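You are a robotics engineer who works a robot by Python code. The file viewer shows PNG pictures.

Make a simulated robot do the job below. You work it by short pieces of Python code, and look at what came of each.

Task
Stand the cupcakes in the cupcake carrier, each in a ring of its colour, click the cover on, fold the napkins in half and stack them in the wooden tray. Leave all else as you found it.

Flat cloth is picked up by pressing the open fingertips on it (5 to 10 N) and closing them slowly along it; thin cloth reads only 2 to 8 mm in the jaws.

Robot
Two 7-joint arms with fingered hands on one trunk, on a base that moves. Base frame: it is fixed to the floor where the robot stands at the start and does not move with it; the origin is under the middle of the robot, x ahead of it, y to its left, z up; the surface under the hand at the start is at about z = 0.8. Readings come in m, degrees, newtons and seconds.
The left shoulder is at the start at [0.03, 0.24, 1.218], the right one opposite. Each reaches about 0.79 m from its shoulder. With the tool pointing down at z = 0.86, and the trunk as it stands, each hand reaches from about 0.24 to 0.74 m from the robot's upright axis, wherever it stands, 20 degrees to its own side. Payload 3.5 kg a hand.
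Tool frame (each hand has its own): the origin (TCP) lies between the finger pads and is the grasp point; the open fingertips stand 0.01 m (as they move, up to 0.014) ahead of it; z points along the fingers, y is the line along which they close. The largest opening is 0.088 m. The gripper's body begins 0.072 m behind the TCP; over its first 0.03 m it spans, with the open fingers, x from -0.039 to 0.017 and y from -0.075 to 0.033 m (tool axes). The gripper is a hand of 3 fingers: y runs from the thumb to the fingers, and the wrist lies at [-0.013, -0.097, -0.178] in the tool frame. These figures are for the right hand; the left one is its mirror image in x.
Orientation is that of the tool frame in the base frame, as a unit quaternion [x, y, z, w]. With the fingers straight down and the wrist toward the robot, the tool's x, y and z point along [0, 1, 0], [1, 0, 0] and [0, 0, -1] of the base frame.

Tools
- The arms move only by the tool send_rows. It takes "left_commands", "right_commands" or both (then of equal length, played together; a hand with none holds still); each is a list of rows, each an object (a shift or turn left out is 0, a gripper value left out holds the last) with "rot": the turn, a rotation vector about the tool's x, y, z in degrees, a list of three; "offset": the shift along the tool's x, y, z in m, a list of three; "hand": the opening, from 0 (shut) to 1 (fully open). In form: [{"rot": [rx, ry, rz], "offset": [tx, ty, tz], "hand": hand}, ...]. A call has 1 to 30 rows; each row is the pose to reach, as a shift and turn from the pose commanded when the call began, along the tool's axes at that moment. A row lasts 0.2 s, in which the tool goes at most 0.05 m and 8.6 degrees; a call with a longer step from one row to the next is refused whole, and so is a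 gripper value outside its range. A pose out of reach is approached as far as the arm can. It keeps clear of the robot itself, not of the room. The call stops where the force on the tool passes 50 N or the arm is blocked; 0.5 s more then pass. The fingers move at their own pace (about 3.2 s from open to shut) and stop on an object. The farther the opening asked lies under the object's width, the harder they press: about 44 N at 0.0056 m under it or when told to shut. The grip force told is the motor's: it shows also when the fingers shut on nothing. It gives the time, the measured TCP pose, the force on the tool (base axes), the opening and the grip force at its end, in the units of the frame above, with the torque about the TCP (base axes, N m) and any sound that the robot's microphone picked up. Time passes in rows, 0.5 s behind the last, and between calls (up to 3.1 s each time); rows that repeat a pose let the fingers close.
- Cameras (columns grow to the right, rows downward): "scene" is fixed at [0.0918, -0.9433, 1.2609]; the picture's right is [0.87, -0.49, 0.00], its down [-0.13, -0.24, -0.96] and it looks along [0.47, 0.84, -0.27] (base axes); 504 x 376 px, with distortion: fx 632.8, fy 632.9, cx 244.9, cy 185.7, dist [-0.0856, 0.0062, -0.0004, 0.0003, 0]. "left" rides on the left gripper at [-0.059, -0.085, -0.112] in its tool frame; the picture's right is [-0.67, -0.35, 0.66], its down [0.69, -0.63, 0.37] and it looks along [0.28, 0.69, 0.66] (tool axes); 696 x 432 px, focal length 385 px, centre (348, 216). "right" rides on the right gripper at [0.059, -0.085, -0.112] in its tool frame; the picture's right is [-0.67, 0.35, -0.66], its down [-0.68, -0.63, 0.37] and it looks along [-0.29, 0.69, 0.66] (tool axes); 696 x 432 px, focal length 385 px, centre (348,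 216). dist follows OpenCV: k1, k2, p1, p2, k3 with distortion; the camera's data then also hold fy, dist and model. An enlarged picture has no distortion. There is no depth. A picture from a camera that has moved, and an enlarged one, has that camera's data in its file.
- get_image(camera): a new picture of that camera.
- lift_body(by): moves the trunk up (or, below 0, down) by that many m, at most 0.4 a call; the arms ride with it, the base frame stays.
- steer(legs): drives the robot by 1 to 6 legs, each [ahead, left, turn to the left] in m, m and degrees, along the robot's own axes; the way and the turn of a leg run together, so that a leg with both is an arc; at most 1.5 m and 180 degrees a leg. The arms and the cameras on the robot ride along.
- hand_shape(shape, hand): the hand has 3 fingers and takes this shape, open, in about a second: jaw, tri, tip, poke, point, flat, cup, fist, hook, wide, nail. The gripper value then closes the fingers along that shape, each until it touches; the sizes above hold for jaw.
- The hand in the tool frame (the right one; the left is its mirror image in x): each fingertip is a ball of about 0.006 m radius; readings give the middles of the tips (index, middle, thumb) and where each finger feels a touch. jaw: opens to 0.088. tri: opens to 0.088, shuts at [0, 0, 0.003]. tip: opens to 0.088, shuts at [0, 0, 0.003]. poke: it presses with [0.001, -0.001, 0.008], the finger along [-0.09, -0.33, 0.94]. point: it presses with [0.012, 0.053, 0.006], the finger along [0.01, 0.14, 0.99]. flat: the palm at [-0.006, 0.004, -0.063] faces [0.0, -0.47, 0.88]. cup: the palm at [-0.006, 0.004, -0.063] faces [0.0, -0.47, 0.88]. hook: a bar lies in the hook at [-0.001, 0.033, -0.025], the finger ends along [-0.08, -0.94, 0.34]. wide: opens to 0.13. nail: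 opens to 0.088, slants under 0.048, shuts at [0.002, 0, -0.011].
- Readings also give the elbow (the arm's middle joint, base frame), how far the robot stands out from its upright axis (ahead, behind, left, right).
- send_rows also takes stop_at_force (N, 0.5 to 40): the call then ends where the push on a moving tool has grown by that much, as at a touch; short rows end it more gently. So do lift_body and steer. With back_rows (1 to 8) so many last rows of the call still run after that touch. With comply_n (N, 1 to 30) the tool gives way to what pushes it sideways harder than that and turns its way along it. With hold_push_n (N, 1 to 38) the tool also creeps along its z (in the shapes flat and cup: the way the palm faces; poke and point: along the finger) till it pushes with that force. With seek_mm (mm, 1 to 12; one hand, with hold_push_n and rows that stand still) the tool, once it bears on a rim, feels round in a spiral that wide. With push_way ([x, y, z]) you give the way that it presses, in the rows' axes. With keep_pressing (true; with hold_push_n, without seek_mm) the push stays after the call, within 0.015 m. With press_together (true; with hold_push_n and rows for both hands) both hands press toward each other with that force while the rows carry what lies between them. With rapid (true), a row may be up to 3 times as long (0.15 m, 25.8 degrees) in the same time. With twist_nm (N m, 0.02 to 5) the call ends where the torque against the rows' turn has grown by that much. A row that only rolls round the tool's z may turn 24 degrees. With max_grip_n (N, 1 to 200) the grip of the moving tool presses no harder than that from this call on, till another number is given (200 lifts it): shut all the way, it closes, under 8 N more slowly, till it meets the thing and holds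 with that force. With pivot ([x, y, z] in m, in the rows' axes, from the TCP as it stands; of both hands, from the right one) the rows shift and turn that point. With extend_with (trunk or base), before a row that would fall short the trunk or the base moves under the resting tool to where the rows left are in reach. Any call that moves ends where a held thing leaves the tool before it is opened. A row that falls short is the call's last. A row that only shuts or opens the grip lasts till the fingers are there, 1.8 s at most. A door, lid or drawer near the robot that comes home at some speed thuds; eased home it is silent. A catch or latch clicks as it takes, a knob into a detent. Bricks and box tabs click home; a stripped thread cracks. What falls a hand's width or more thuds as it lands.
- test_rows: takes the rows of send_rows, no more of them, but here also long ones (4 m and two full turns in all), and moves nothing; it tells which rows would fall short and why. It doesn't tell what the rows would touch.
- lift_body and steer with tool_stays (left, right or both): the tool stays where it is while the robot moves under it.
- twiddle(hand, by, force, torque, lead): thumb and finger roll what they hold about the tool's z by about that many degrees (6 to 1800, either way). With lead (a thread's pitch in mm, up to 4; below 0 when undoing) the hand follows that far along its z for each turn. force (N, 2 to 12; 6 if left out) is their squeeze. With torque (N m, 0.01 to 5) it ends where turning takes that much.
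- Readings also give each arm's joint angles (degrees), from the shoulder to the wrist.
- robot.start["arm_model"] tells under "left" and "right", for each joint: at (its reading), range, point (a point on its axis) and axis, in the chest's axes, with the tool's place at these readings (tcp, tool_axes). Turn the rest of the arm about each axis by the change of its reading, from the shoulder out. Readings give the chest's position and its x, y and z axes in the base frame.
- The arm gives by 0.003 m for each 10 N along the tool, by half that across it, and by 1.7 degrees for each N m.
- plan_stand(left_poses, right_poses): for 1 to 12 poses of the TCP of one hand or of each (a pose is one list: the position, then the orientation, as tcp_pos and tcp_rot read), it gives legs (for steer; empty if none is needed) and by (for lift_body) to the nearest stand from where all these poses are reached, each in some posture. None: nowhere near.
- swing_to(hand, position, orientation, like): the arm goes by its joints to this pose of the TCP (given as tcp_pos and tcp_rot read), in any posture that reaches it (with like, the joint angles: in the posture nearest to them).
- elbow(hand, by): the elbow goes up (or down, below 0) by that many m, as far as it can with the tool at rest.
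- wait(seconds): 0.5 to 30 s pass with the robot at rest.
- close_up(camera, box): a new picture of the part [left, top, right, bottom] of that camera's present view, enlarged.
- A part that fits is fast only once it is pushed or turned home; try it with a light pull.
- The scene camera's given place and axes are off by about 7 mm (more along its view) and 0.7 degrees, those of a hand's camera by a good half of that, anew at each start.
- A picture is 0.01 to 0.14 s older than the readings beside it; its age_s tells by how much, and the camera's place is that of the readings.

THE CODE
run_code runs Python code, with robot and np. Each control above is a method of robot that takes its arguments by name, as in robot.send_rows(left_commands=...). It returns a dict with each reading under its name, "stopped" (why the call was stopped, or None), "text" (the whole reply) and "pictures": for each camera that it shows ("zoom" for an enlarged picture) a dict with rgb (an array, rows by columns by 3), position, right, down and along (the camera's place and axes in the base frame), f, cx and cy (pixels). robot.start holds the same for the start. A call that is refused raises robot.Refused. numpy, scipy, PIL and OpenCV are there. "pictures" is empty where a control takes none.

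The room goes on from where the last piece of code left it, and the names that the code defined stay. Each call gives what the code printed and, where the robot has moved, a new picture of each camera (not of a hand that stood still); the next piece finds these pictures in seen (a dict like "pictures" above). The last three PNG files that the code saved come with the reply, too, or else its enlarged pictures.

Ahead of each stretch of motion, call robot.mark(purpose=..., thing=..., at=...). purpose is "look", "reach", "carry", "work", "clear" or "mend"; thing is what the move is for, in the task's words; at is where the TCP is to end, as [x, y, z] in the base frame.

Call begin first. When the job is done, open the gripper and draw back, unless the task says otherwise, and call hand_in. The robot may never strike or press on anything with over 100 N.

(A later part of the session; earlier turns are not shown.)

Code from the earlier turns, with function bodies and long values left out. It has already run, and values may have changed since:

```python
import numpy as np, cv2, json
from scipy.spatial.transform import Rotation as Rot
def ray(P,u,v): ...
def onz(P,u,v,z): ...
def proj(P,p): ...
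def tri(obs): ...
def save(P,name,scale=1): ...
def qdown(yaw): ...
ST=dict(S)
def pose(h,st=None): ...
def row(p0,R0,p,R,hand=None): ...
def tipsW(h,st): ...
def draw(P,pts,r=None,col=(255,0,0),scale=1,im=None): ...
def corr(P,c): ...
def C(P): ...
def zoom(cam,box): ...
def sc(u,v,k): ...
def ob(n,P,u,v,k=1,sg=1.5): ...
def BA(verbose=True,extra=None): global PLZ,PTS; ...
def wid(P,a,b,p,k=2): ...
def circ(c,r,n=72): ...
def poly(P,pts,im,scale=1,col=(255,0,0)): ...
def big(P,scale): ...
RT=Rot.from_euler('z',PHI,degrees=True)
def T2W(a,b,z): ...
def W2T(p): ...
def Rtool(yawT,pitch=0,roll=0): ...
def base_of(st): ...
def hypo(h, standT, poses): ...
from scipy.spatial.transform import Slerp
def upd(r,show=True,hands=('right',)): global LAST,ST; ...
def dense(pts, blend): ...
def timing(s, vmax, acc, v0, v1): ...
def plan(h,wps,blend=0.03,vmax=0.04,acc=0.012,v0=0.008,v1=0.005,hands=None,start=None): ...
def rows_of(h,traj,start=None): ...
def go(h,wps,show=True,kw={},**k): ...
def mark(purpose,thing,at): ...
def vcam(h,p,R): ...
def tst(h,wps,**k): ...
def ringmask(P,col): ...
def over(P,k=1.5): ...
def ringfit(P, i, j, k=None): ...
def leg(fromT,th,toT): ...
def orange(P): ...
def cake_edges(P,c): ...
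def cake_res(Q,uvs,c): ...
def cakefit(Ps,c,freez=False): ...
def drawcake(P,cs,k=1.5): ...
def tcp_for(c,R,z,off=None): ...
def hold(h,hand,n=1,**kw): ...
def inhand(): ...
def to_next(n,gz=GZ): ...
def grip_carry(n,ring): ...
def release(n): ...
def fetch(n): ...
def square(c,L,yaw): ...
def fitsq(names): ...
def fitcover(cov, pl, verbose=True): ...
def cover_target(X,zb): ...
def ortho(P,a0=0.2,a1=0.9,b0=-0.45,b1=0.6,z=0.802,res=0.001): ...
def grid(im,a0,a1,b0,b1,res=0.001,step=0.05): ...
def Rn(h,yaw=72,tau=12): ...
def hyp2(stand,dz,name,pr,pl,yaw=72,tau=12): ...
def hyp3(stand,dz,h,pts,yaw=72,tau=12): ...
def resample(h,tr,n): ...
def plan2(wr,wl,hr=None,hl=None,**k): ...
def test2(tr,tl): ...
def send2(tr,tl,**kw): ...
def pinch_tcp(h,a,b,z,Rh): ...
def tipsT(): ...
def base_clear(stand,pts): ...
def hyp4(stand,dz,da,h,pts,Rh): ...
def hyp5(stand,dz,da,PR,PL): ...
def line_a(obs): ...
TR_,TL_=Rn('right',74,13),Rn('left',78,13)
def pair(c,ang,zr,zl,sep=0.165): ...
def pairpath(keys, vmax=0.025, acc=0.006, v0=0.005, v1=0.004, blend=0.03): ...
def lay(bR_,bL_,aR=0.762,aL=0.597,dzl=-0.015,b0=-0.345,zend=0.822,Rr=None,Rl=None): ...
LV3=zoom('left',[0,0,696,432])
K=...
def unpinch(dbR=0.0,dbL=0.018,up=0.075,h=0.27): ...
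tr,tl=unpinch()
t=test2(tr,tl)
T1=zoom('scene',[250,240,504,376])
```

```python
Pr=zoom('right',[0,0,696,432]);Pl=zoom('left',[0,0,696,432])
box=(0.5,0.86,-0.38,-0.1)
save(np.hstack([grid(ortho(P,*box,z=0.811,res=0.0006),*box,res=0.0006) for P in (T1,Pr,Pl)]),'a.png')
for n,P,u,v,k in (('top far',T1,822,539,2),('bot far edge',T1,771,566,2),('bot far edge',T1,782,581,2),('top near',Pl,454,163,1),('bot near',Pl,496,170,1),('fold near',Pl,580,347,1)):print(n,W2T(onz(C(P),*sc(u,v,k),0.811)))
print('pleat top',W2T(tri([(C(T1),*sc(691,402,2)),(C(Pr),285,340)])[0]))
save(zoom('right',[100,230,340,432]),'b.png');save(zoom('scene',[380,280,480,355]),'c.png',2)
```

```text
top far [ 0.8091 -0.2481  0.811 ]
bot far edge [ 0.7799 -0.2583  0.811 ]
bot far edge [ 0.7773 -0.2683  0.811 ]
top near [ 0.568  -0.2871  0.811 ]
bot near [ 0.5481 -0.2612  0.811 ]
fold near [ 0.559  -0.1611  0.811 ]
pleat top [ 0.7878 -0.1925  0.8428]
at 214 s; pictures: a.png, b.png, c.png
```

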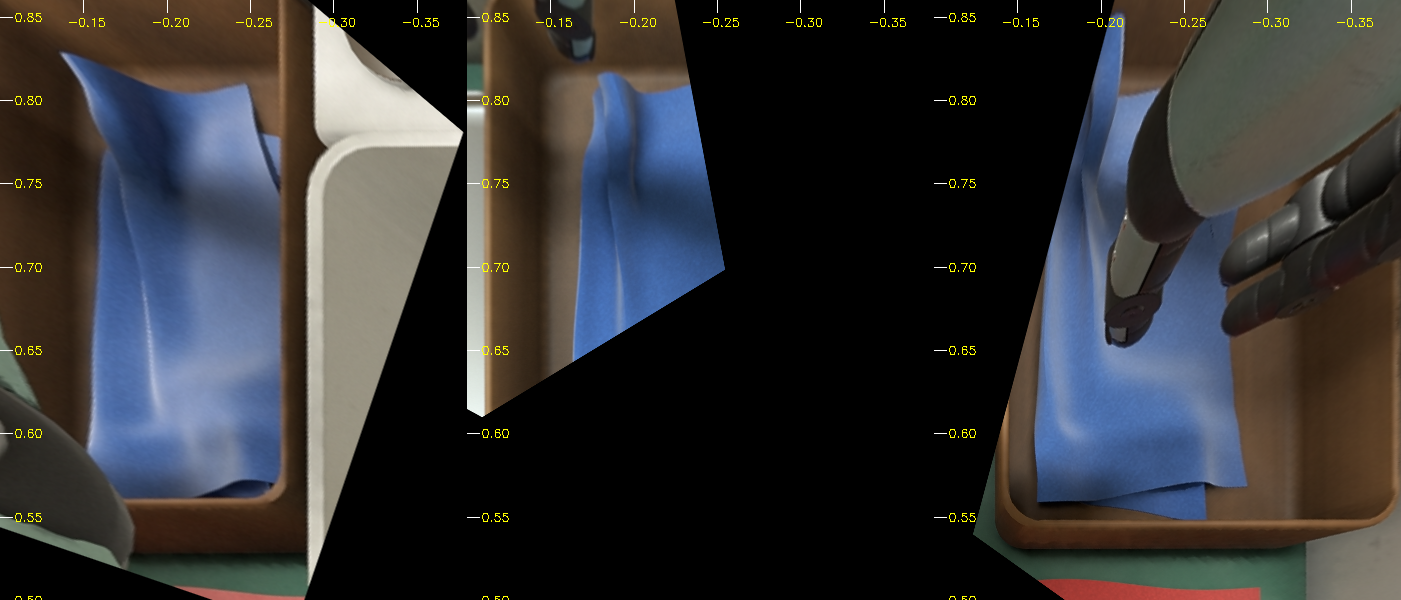

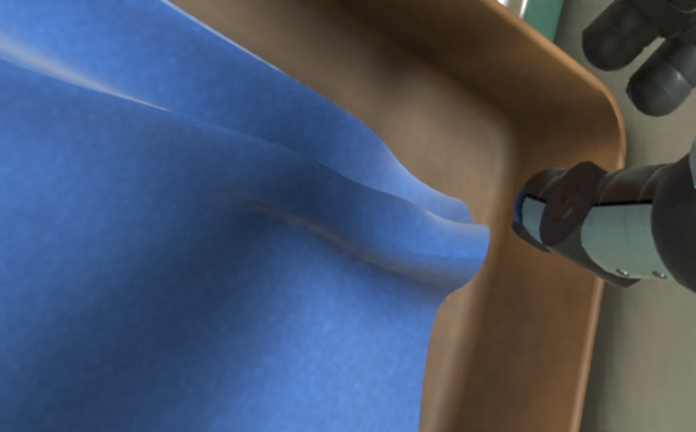

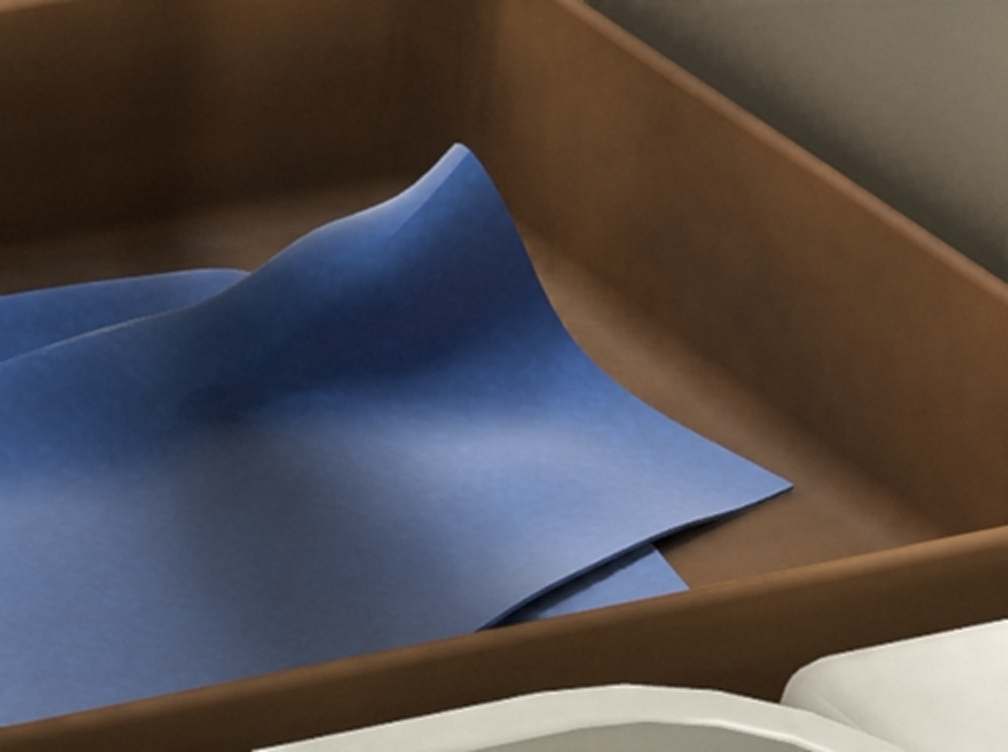

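```python
pR,RcR=pose('right')
tgt=T2W(0.766,-0.232,0.826)
mark('mend','blue napkin',T2W(0.738,-0.272,0.817))
wps=[(T2W(0.762,-0.228,0.875),TR_),(tgt,TR_)]
t=tst('right',wps);print(t);assert 'every row' in t[1]
go('right',wps,vmax=0.02,acc=0.006,hands=[0.08,0.08],kw=dict(max_grip_n=5))
f0=ST['right_force'][2]
r=upd(robot.send_rows(right_commands=[{}]*7,hold_push_n=max(2.5,f0+3)));tipsT()
D0=zoom('scene',[380,280,480,355])
p,Rc=pose('right')
go('right',[(p+T2W(-0.010,-0.015,0),Rc)],vmax=0.005,v0=0.003,v1=0.003);tipsT()
D1=zoom('scene',[380,280,480,355])
save(D0,'a.png',2);save(D1,'b.png',2)
```

```text
(6, 'every row is in reach')
t=217.2 right T[ 0.7652 -0.2323  0.8264] F[-0.4, 1.1, 1.5] gap 0.0064 grip 0.0 elbow [ 0.441 -0.422  0.95 ] 
    ["right joints allow a turn about the tool's z of: [70.0, 0.0]", 'stops so far: 2']
t=218.9 right T[ 0.7668 -0.232   0.8214] F[-0.1, 2.8, 1.0] gap 0.0064 grip 0.0 elbow [ 0.442 -0.42   0.951] 
    ["right joints allow a turn about the tool's z of: [70.0, 0.0]", 'stops so far: 2']
right [[0.7658, -0.221, 0.8175], [0.7793, -0.2252, 0.8209], [0.765, -0.2425, 0.8177]]
left [[0.5866, -0.2103, 0.897], [0.6003, -0.2073, 0.901], [0.5839, -0.1744, 0.8978]]
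t=220.8 right T[ 0.7575 -0.2474  0.8212] F[-0.8, 2.1, 0.6] gap 0.0064 grip 0.1 elbow [ 0.438 -0.439  0.93 ] 
    ["right joints allow a turn about the tool's z of: [70.0, -10.0]", 'stops so far: 2']
right [[0.7565, -0.2364, 0.8173], [0.77, -0.2406, 0.8207], [0.7556, -0.2579, 0.8175]]
left [[0.5867, -0.2104, 0.897], [0.6003, -0.2074, 0.901], [0.584, -0.1745, 0.8978]]
at 221 s; pictures: scene, right, a.png, b.png
```

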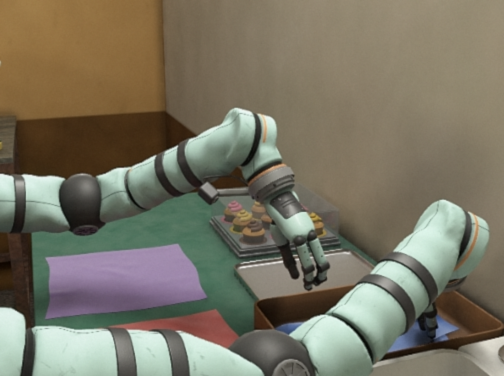

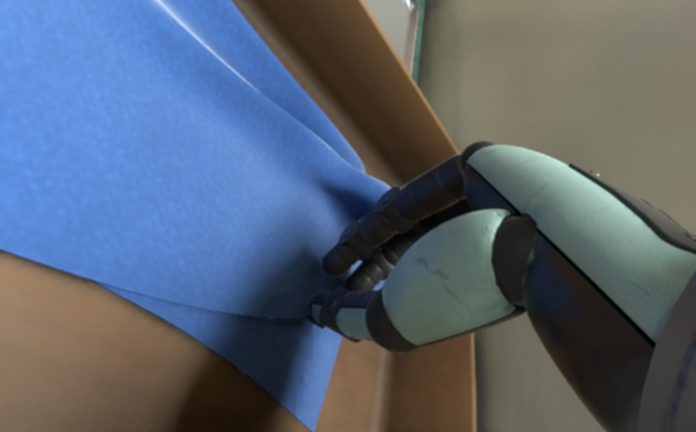

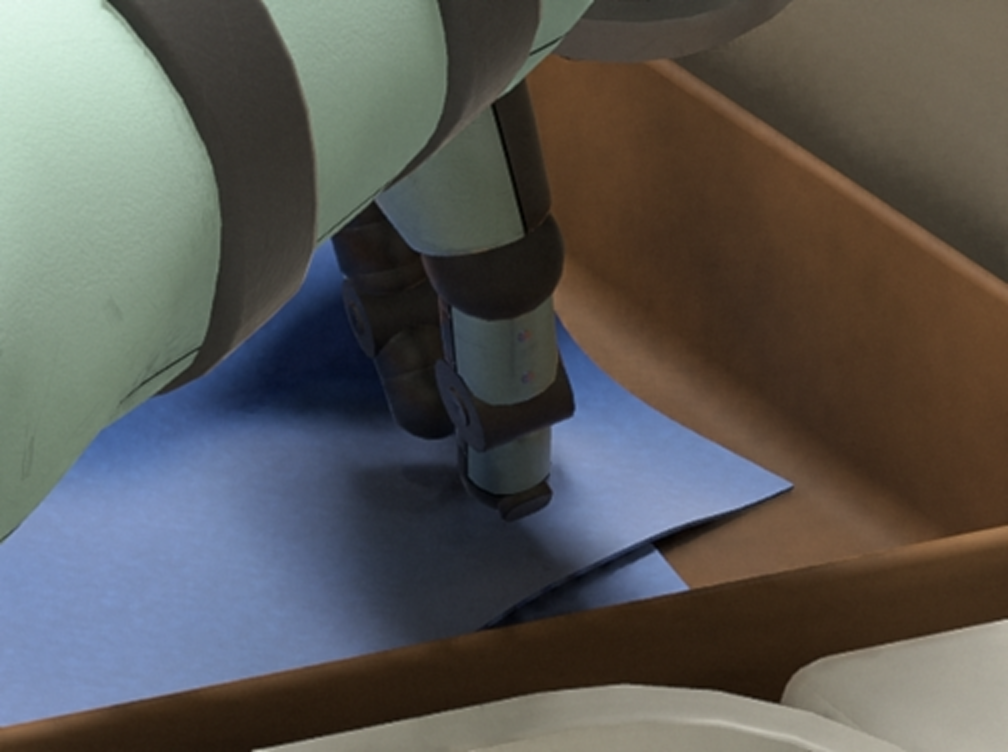

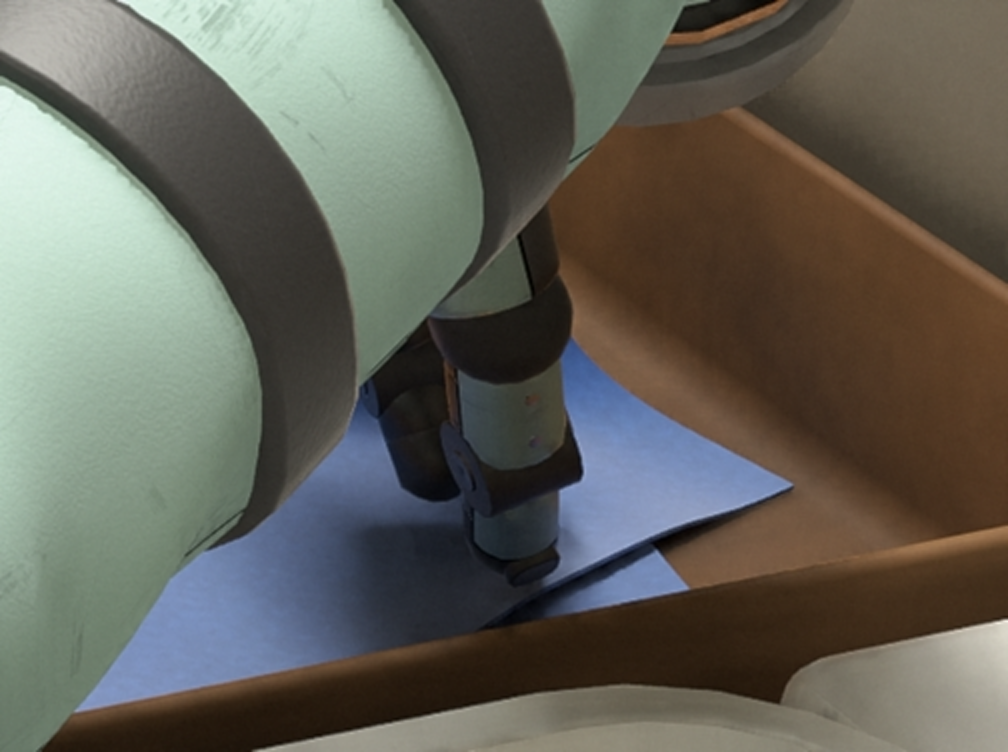

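```python
go('right',[(T2W(0.764,-0.236,0.8185),TR_)],vmax=0.008,v0=0.005,v1=0.004)
r=upd(robot.send_rows(right_commands=[{}]*8,hold_push_n=5));tipsT()
D0=zoom('scene',[380,280,480,355]);E0=zoom('right',[80,120,440,432])
if ST['right_force'][2]>3:
    p,Rc=pose('right')
    go('right',[(p+T2W(-0.010,-0.015,0),Rc)],vmax=0.005,v0=0.003,v1=0.003);tipsT()
D1=zoom('scene',[380,280,480,355]);E1=zoom('right',[80,120,440,432])
save(np.hstack([D0['rgb'],D1['rgb']]),'a.png',1.3);save(np.hstack([E0['rgb'],E1['rgb']]),'b.png')
```

```text
t=222.2 right T[ 0.7638 -0.2355  0.8187] F[-1.3, 1.0, 1.1] gap 0.0064 grip 0.1 elbow [ 0.44  -0.426  0.943] 
    ["right joints allow a turn about the tool's z of: [70.0, 0.0]", 'stops so far: 2']
t=224.3 right T[ 0.7649 -0.2355  0.8147] F[-1.2, 1.4, 3.2] gap 0.0088 grip 0.0 elbow [ 0.44  -0.423  0.944] 
    ["right joints allow a turn about the tool's z of: [70.0, 0.0]", 'stops so far: 2']
right [[0.7633, -0.2245, 0.8108], [0.7774, -0.2286, 0.8142], [0.7627, -0.2455, 0.8125]]
left [[0.5863, -0.2102, 0.897], [0.6, -0.2073, 0.901], [0.5836, -0.1744, 0.8978]]
t=225.7 right T[ 0.7551 -0.2507  0.8148] F[1.0, 2.0, 5.2] gap 0.008 grip 0.1 elbow [ 0.436 -0.443  0.923] 
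    ["right joints allow a turn about the tool's z of: [70.0, -10.0]", 'stops so far: 2']
right [[0.7536, -0.2386, 0.8103], [0.7662, -0.2441, 0.8141], [0.7529, -0.2607, 0.8126]]
left [[0.5863, -0.2102, 0.8972], [0.6, -0.2073, 0.9012], [0.5836, -0.1744, 0.898]]
at 226 s; pictures: scene, right, a.png, b.png
```

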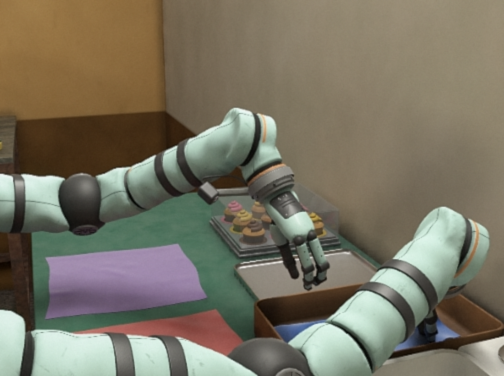

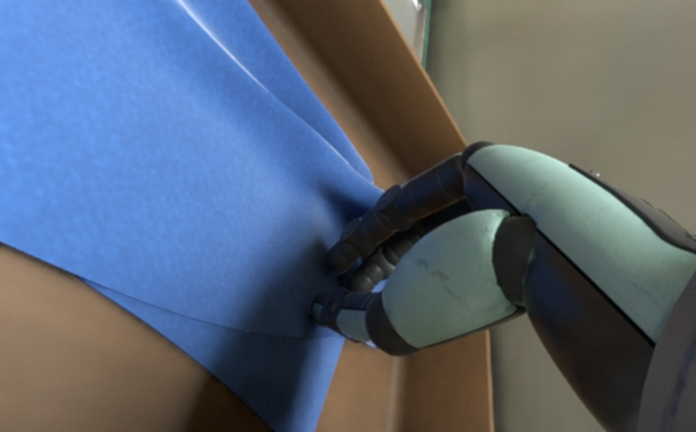

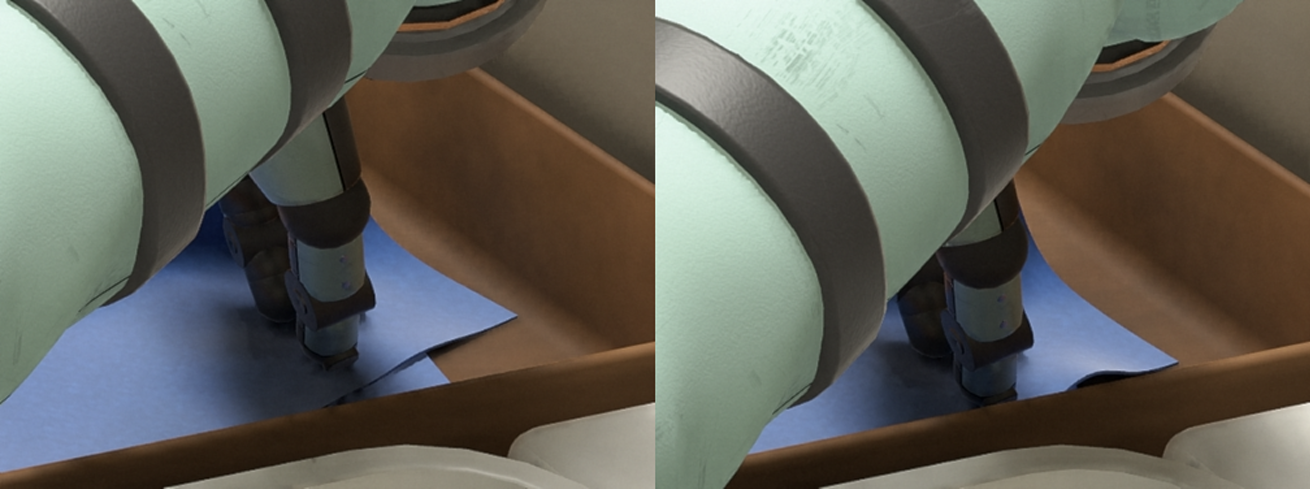

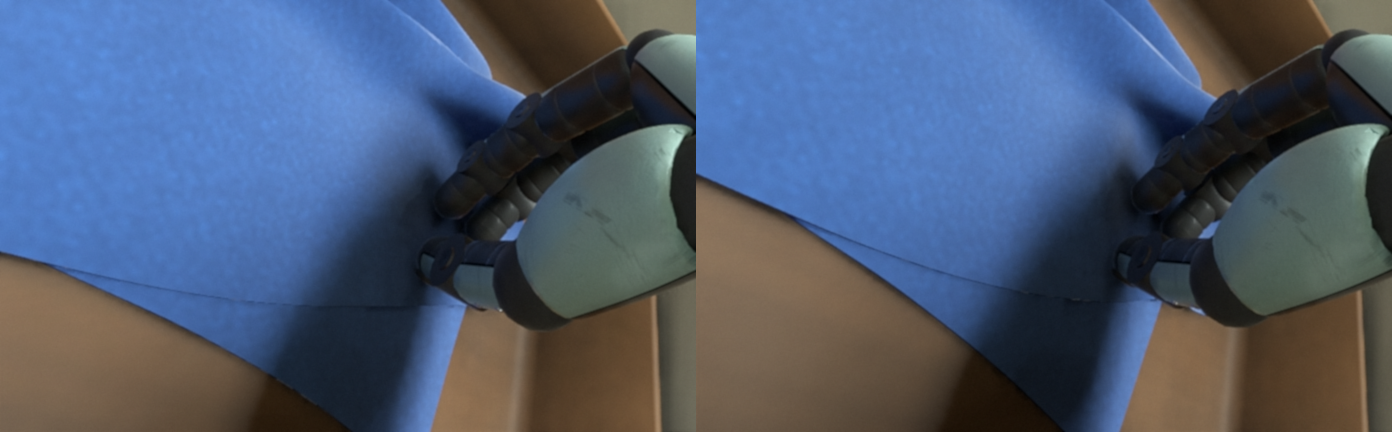

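```python
p,Rc=pose('right')
q=p+T2W(0.008,0.02,0)
go('right',[(q,Rc)],vmax=0.006,v0=0.003,v1=0.003);tipsT()
E2=zoom('right',[0,0,696,432]);D2=zoom('scene',[380,280,480,355])
box=(0.64,0.85,-0.34,-0.13)
save(np.hstack([grid(ortho(P,*box,z=0.807,res=0.0003),*box,res=0.0003,step=0.02) for P in (D2,E2)]),'a.png')
save(D2,'b.png',2)
```

```text
t=227.3 right T[ 0.7628 -0.2318  0.8151] F[-2.7, -0.9, 5.9] gap 0.004 grip 0.1 elbow [ 0.44  -0.422  0.943] 
    ["right joints allow a turn about the tool's z of: [60.0, 0.0]", 'stops so far: 2']
right [[0.7619, -0.2212, 0.8106], [0.7739, -0.2252, 0.8143], [0.7605, -0.2419, 0.812]]
left [[0.5861, -0.2104, 0.8974], [0.5997, -0.2074, 0.9014], [0.5834, -0.1745, 0.8982]]
at 227 s; pictures: scene, right, a.png, b.png
```

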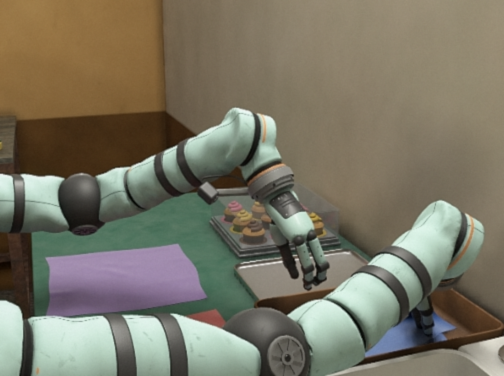

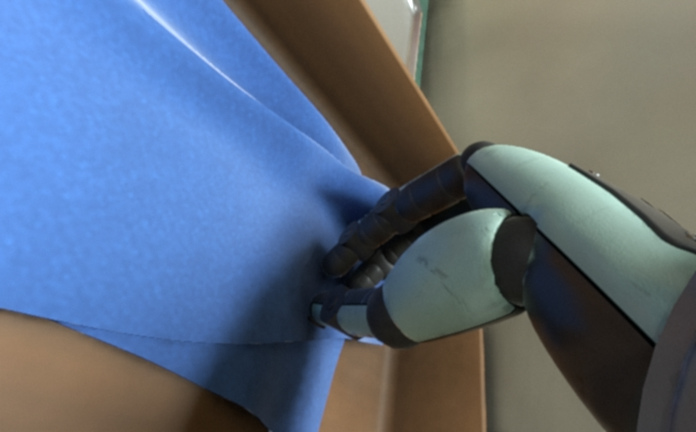

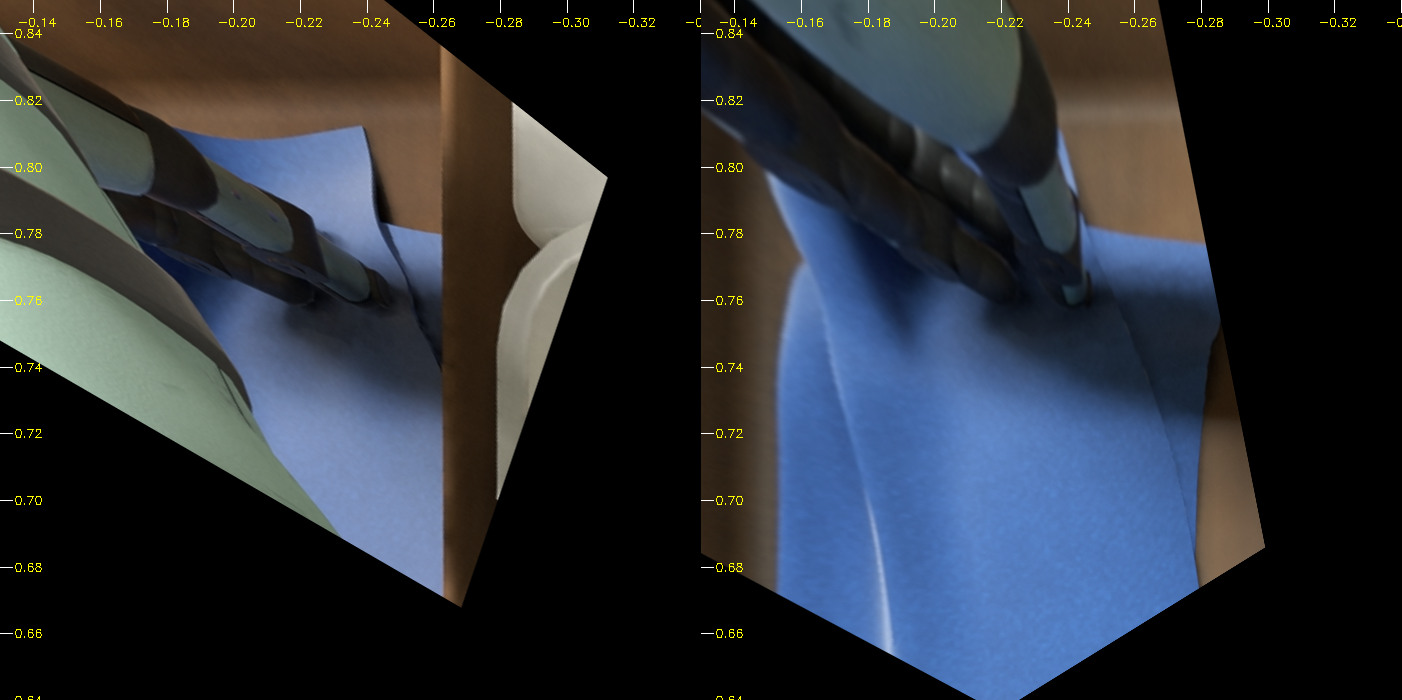

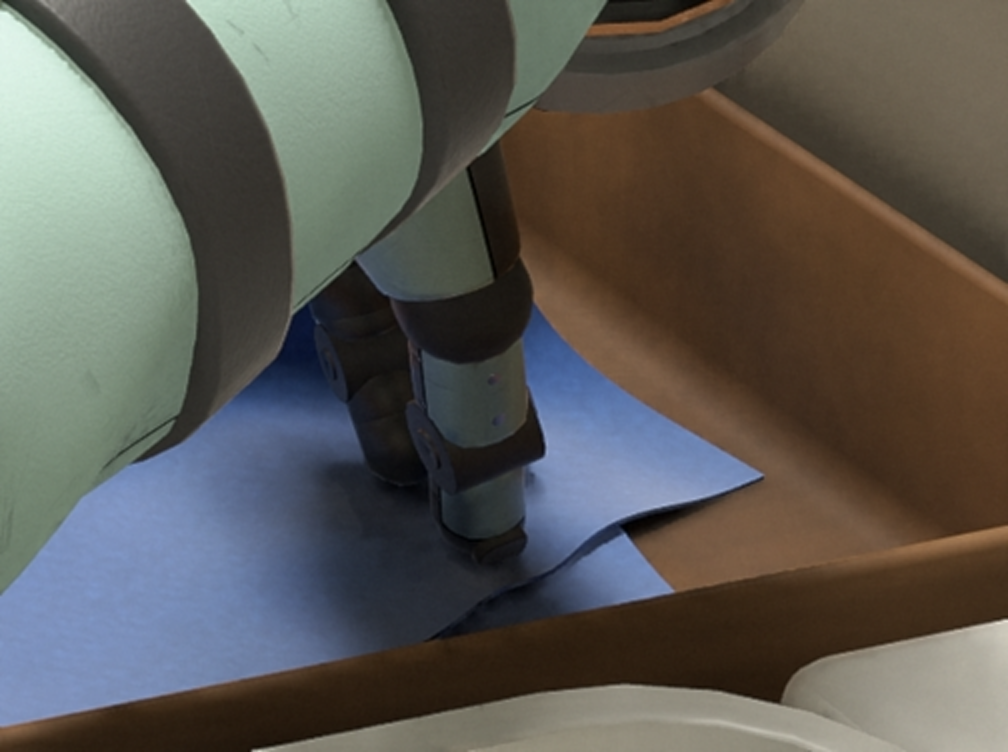

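```python
p,Rc=pose('right')
for yaw in (74,62,52):
    Rq=Rn('right',yaw,13)
    s=T2W(0.7995,-0.224,0.8175);e=T2W(0.788,-0.272,0.8145)
    t=tst('right',[(p+[0,0,0.018],Rc),(s+[0,0,0.014],Rq),(s,Rq),(e,Rq)],blend=0.008);print(yaw,t)
    if 'every row' in t[1]:break
assert 'every row' in t[1]
mark('mend','blue napkin',e)
go('right',[(p+[0,0,0.018],Rc),(s+[0,0,0.014],Rq),(s,Rq)],blend=0.008,vmax=0.015,acc=0.005,v0=0.006,v1=0.004);tipsT()
r=upd(robot.send_rows(right_commands=[{}]*8,hold_push_n=5));tipsT()
D0=zoom('scene',[380,280,480,355]);E0=zoom('right',[80,120,440,432])
save(D0,'a.png',2);save(E0,'b.png')
```

```text
74 (6, 'right hand would fall short: row 3, 4, 5 (row 3: the arm is stretched; short by 0.025 m and 0.0 degrees; another posture of the arm reaches the last pose; with extend_with the robot looks for a place from which the rows are in reach)')
62 (7, 'right hand would fall short: row 4 (row 4: the arm is stretched; short by 0.018 m and 5.0 degrees; another posture of the arm reaches the last pose; with extend_with the robot looks for a place from which the rows are in reach)')
52 (9, 'every row is in reach')
t=230.1 right T[ 0.7982 -0.2239  0.8279] F[-2.1, 1.1, 0.0] gap 0.0084 grip 0.2 elbow [ 0.44  -0.379  1.01 ] 
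    ['right_touch: [-, [-0.0154, 0.0352, -0.018], -]', 'right hand out of reach, approached as far as the arm can: row 11 (row 11: the arm is stretched; short by 0.003 m and 1.0 degrees)', "right joints allow a turn about the tool's z of: [0.0, 0.0]", 'stops so far: 2']
right [[0.8007, -0.2131, 0.8243], [0.811, -0.2219, 0.8267], [0.7918, -0.232, 0.8255]]
left [[0.5867, -0.2102, 0.8969], [0.6004, -0.2072, 0.9009], [0.584, -0.1743, 0.8977]]
t=232.2 right T[ 0.7982 -0.2246  0.8211] F[-0.8, 1.5, -0.8] gap 0.0084 grip 0.0 elbow [ 0.439 -0.377  1.01 ] 
    ["right joints allow a turn about the tool's z of: [0.0, 0.0]", 'stops so far: 2']
right [[0.8008, -0.2138, 0.8175], [0.811, -0.2226, 0.82], [0.7919, -0.2327, 0.8186]]
left [[0.5865, -0.2102, 0.8973], [0.6002, -0.2072, 0.9013], [0.5838, -0.1743, 0.8981]]
at 232 s; pictures: scene, right, a.png, b.png
```

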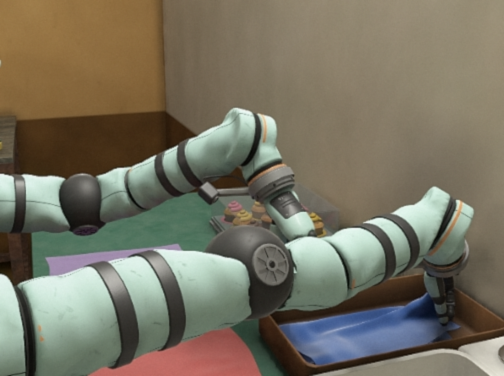

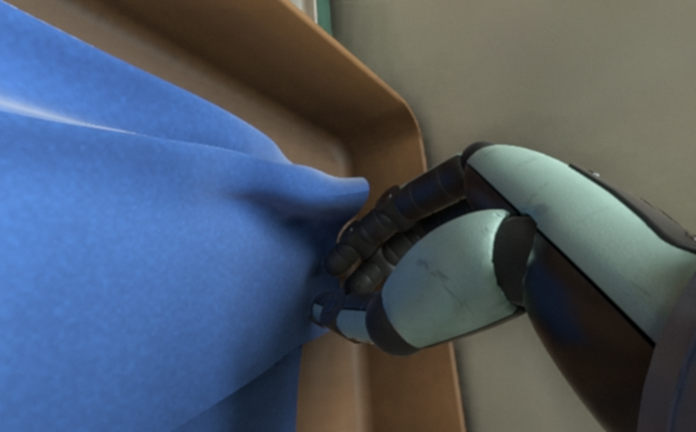

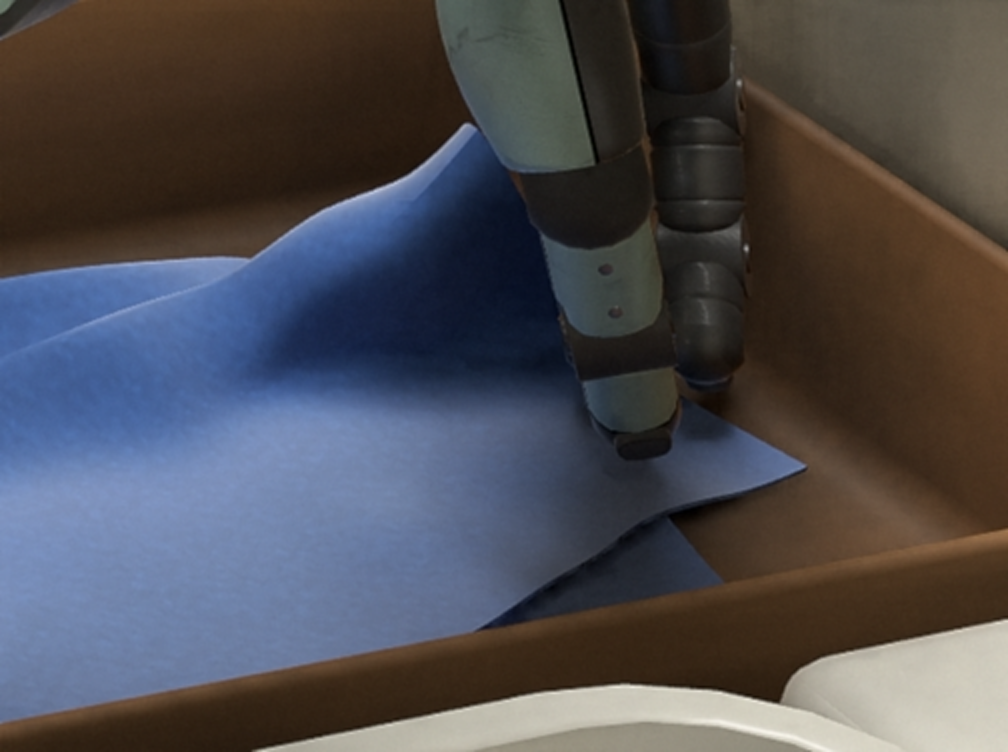

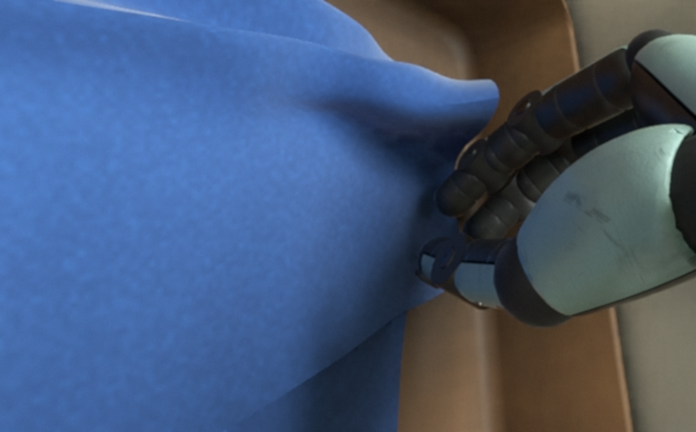

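```python
r=upd(robot.lift_body(by=-0.03,tool_stays='both'),hands=('right','left'))
Rq=Rn('right',56,16)
s=T2W(0.8015,-0.227,0.8165)
t=tst('right',[(s,Rq),(s-[0,0,0.008],Rq),(T2W(0.793,-0.275,0.81),Rq)]);print(t);assert 'every row' in t[1]
go('right',[(s,Rq)],vmax=0.008,v0=0.005,v1=0.004,hands=[0.0],kw=dict(max_grip_n=2));tipsT()
r=upd(robot.send_rows(right_commands=[{'offset':[0,0,0.0001*k]} for k in range(8)],hold_push_n=5));tipsT()
D0=zoom('scene',[380,280,480,355]);E0=zoom('right',[80,120,440,432])
save(D0,'a.png',2);save(E0,'b.png')
```

```text
t=232.7 right T[ 0.7983 -0.2245  0.8211] F[-0.8, 1.4, -0.8] gap 0.0084 grip 0.1 elbow [ 0.439 -0.377  1.01 ] 
t=232.7 left T[ 0.5868 -0.1923  0.9013] F[-1.0, -0.7, 0.8] gap 0.024 grip 0.1 elbow [0.317 0.049 0.961] 
    ['right hand out of reach, approached as far as the arm can: row 1', 'stops so far: 2']
(5, 'every row is in reach')
t=234.8 right T[ 0.8009 -0.2271  0.8162] F[-1.0, 0.5, 0.6] gap 0.0 grip 1.7 elbow [ 0.44  -0.388  0.988] 
    ["right joints allow a turn about the tool's z of: [50.0, 0.0]", 'stops so far: 2']
right [[0.8006, -0.2217, 0.812], [0.81, -0.2318, 0.8148], [0.799, -0.2309, 0.814]]
left [[0.5866, -0.2102, 0.897], [0.6003, -0.2072, 0.901], [0.5839, -0.1743, 0.8978]]
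t=236.6 right T[ 0.8018 -0.2272  0.815 ] F[-2.1, 1.8, 4.4] gap 0.0 grip 1.6 elbow [ 0.44  -0.383  0.996] 
    ["right joints allow a turn about the tool's z of: [50.0, 0.0]", 'stops so far: 2']
right [[0.8016, -0.2219, 0.8108], [0.811, -0.2319, 0.8136], [0.7988, -0.2321, 0.8118]]
left [[0.5864, -0.2101, 0.897], [0.6, -0.2072, 0.901], [0.5837, -0.1742, 0.8978]]
at 237 s; pictures: scene, right, a.png, b.png
```

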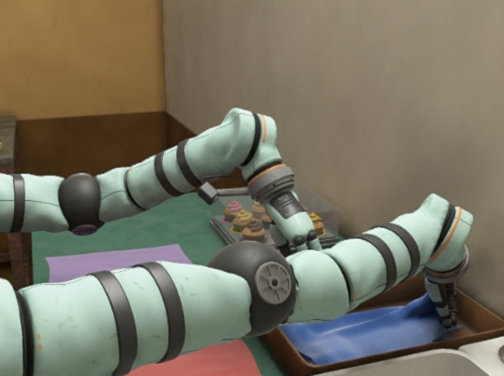

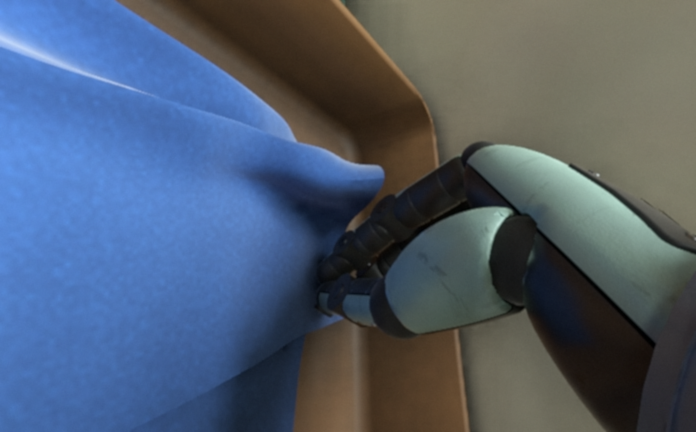

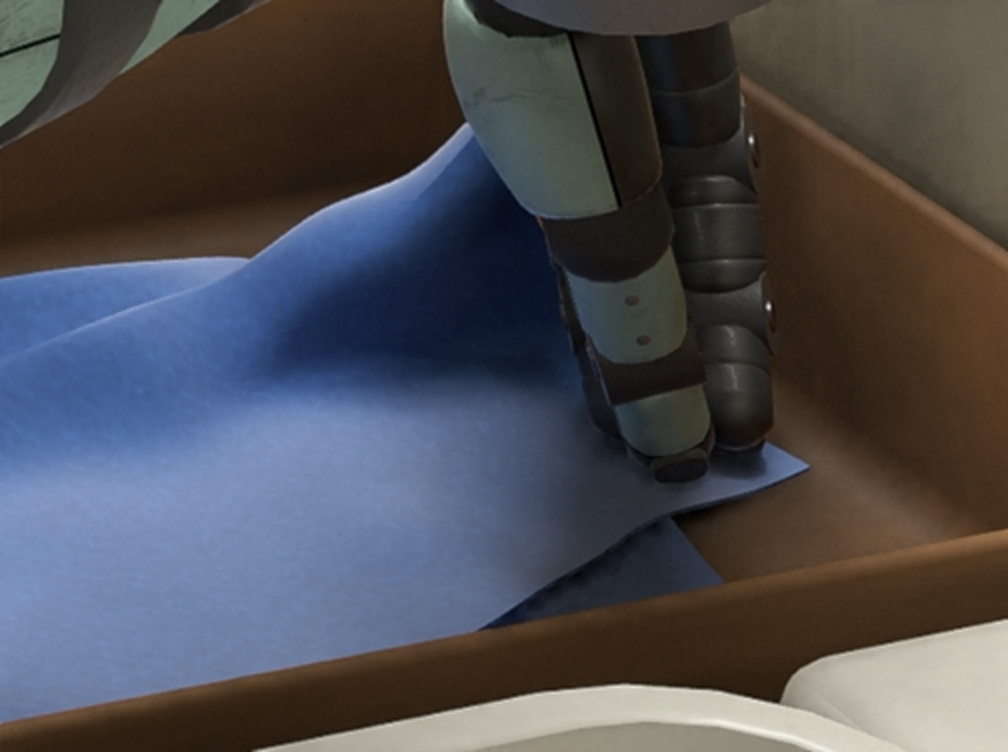

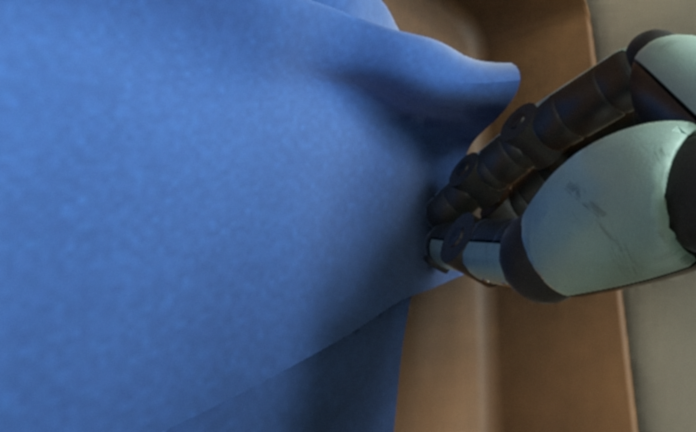

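```python
p,Rc=pose('right')
go('right',[(p+T2W(-0.005,-0.026,0),Rc)],vmax=0.006,v0=0.003,v1=0.004);tipsT()
D1=zoom('scene',[380,280,480,355]);E2=zoom('right',[0,0,696,432])
box=(0.64,0.85,-0.34,-0.13)
save(np.hstack([grid(ortho(P,*box,z=0.807,res=0.0003),*box,res=0.0003,step=0.02) for P in (D1,E2)]),'a.png');save(D1,'b.png',2)
```

```text
t=238.2 right T[ 0.7942 -0.2534  0.815 ] F[1.5, 1.9, 3.5] gap 0.0 grip 2.1 elbow [ 0.44  -0.421  0.948] 
    ["right joints allow a turn about the tool's z of: [60.0, 0.0]", 'stops so far: 2']
right [[0.7939, -0.248, 0.8108], [0.8034, -0.2581, 0.8136], [0.7912, -0.2582, 0.8118]]
left [[0.5864, -0.2101, 0.8972], [0.6, -0.2072, 0.9012], [0.5837, -0.1742, 0.898]]
at 238 s; pictures: scene, right, a.png, b.png
```

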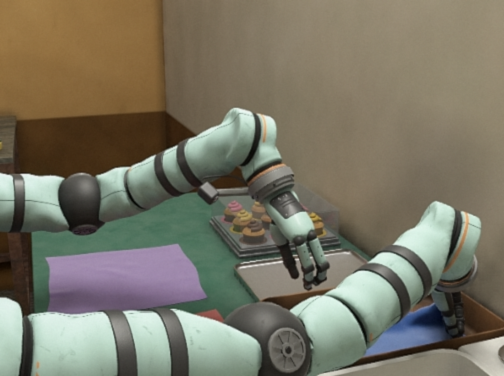

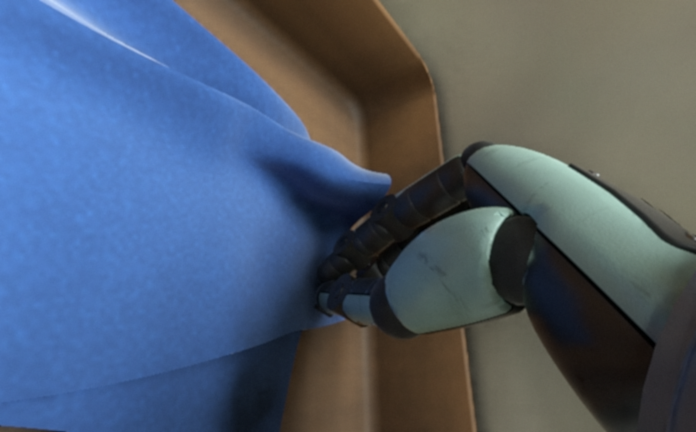

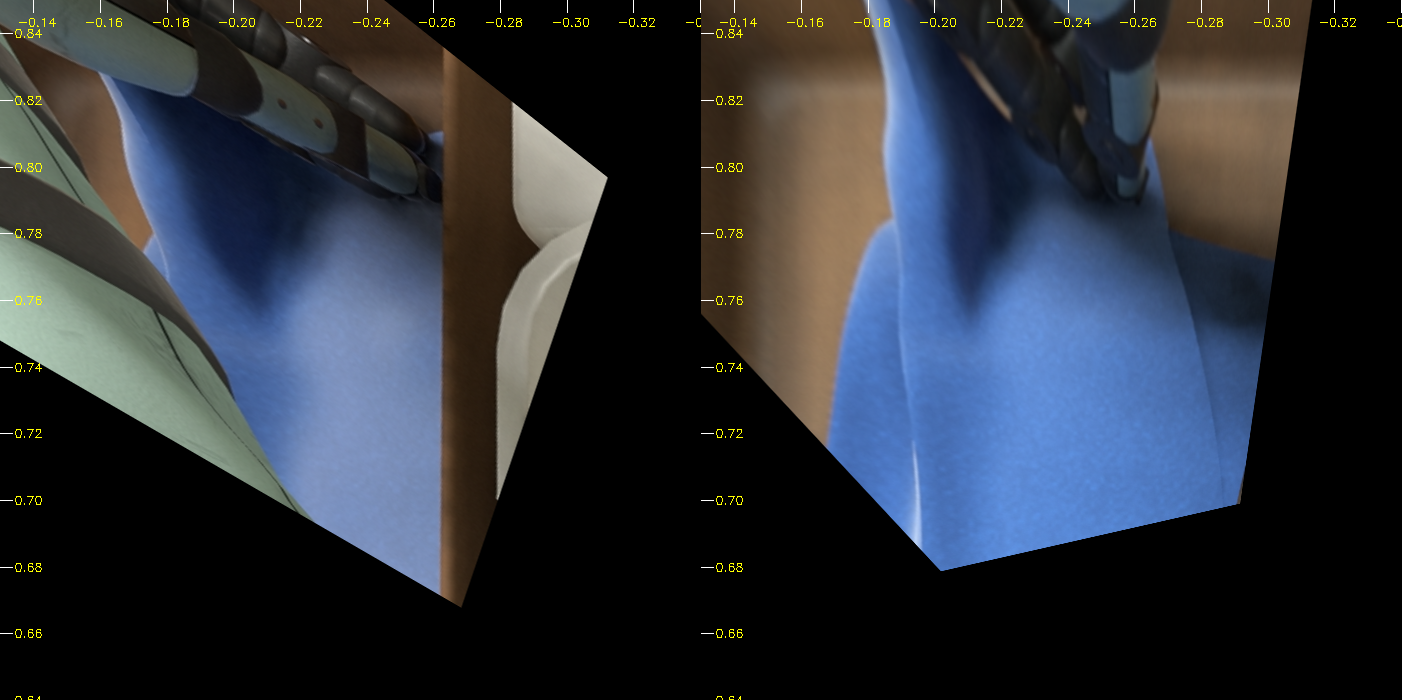

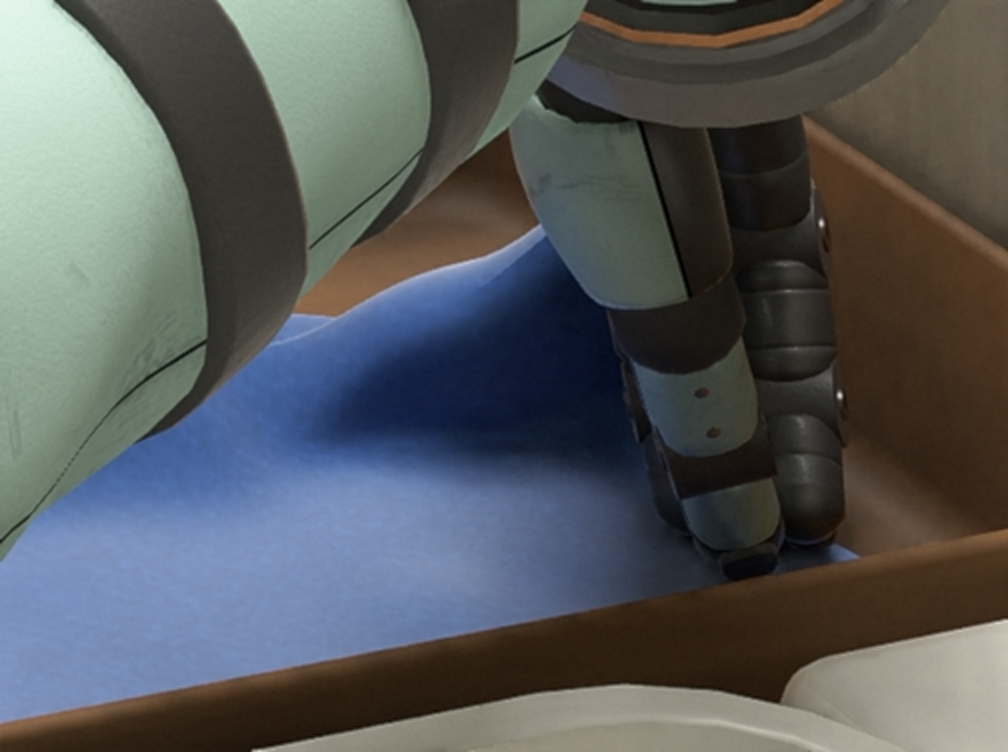

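```python
pR,RcR=pose('right');pL,RcL=pose('left')
RP=Rtool(-8,-14,0)*Rot.from_euler('y',6,degrees=True)
print(RT.inv().apply(RP.apply([0,0,1])),RT.inv().apply(RP.apply([1,0,0])))
mid=Slerp([0,1],Rot.concatenate([RcL,RP]))
for aP in (0.725,0.71,0.69):
    hovL=T2W(aP,-0.170,0.84)
    tr,tl=plan2([(pR+T2W(0.004,0.014,0),RcR)],[(T2W(0.65,-0.175,0.895),mid(0.65)),(hovL+T2W(-0.005,0,0.03),RP),(hovL,RP)],hl=[0,0,0],vmax=0.03)
    t=test2(tr,tl);print(aP,t)
    t2=test2(tr+[(pR+T2W(-0.005,-0.035,0),RcR,None)],tl+[(hovL-[0,0,0.03],RP,0)]);print(t2)
    if 'every row' in t2[1][0]:break
for h,p_,R_ in(('right',pR,RcR),('left',hovL-[0,0,0.025],RP)):print(h,'camera',W2T(vcam(h,p_,R_)['position']))
```

```text
[ 0.2528  0.07   -0.965 ] [0.1134 0.9884 0.1014]
0.725 (16, ['every row is in reach'])
(17, ['every row is in reach'])
right camera [ 0.675  -0.278   0.9066]
left camera [ 0.609  -0.2246  0.8972]
at 238 s; pictures: scene
```

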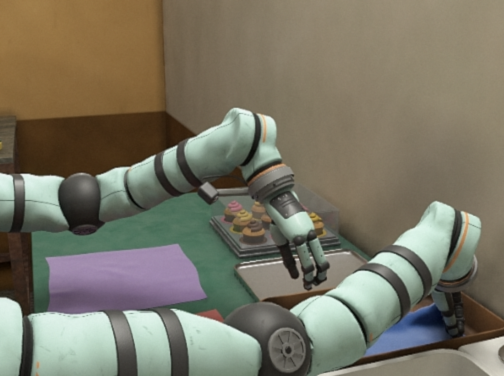

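```python
mark('mend','blue napkin',T2W(0.725,-0.17,0.815))
r=send2(tr,tl,max_grip_n=2);tipsT()
Pl=zoom('left',[0,0,696,432]);Pr=zoom('right',[0,0,696,432])
box=(0.62,0.85,-0.34,-0.12)
save(np.hstack([grid(ortho(P,*box,z=0.809,res=0.00035),*box,res=0.00035,step=0.02) for P in (Pl,Pr)]),'a.png')
```

```text
t=242.4 right T[ 0.7989 -0.2401  0.8147] F[-1.1, -0.8, 4.3] gap 0.0 grip 1.8 elbow [ 0.441 -0.404  0.968] 
t=242.4 left T[ 0.7259 -0.1712  0.8401] F[0.0, -0.6, 1.2] gap 0.0 grip 2.2 elbow [ 0.323 -0.038  0.972] 
    ["left joints allow a turn about the tool's z of: [20.0, -20.0]", "right joints allow a turn about the tool's z of: [50.0, 0.0]", 'stops so far: 2']
right [[0.7976, -0.2353, 0.8106], [0.8081, -0.2448, 0.8133], [0.7981, -0.2455, 0.8125]]
left [[0.7272, -0.1762, 0.8368], [0.7304, -0.1631, 0.8384], [0.7199, -0.1695, 0.8349]]
at 242 s; pictures: scene, right, left, a.png
```

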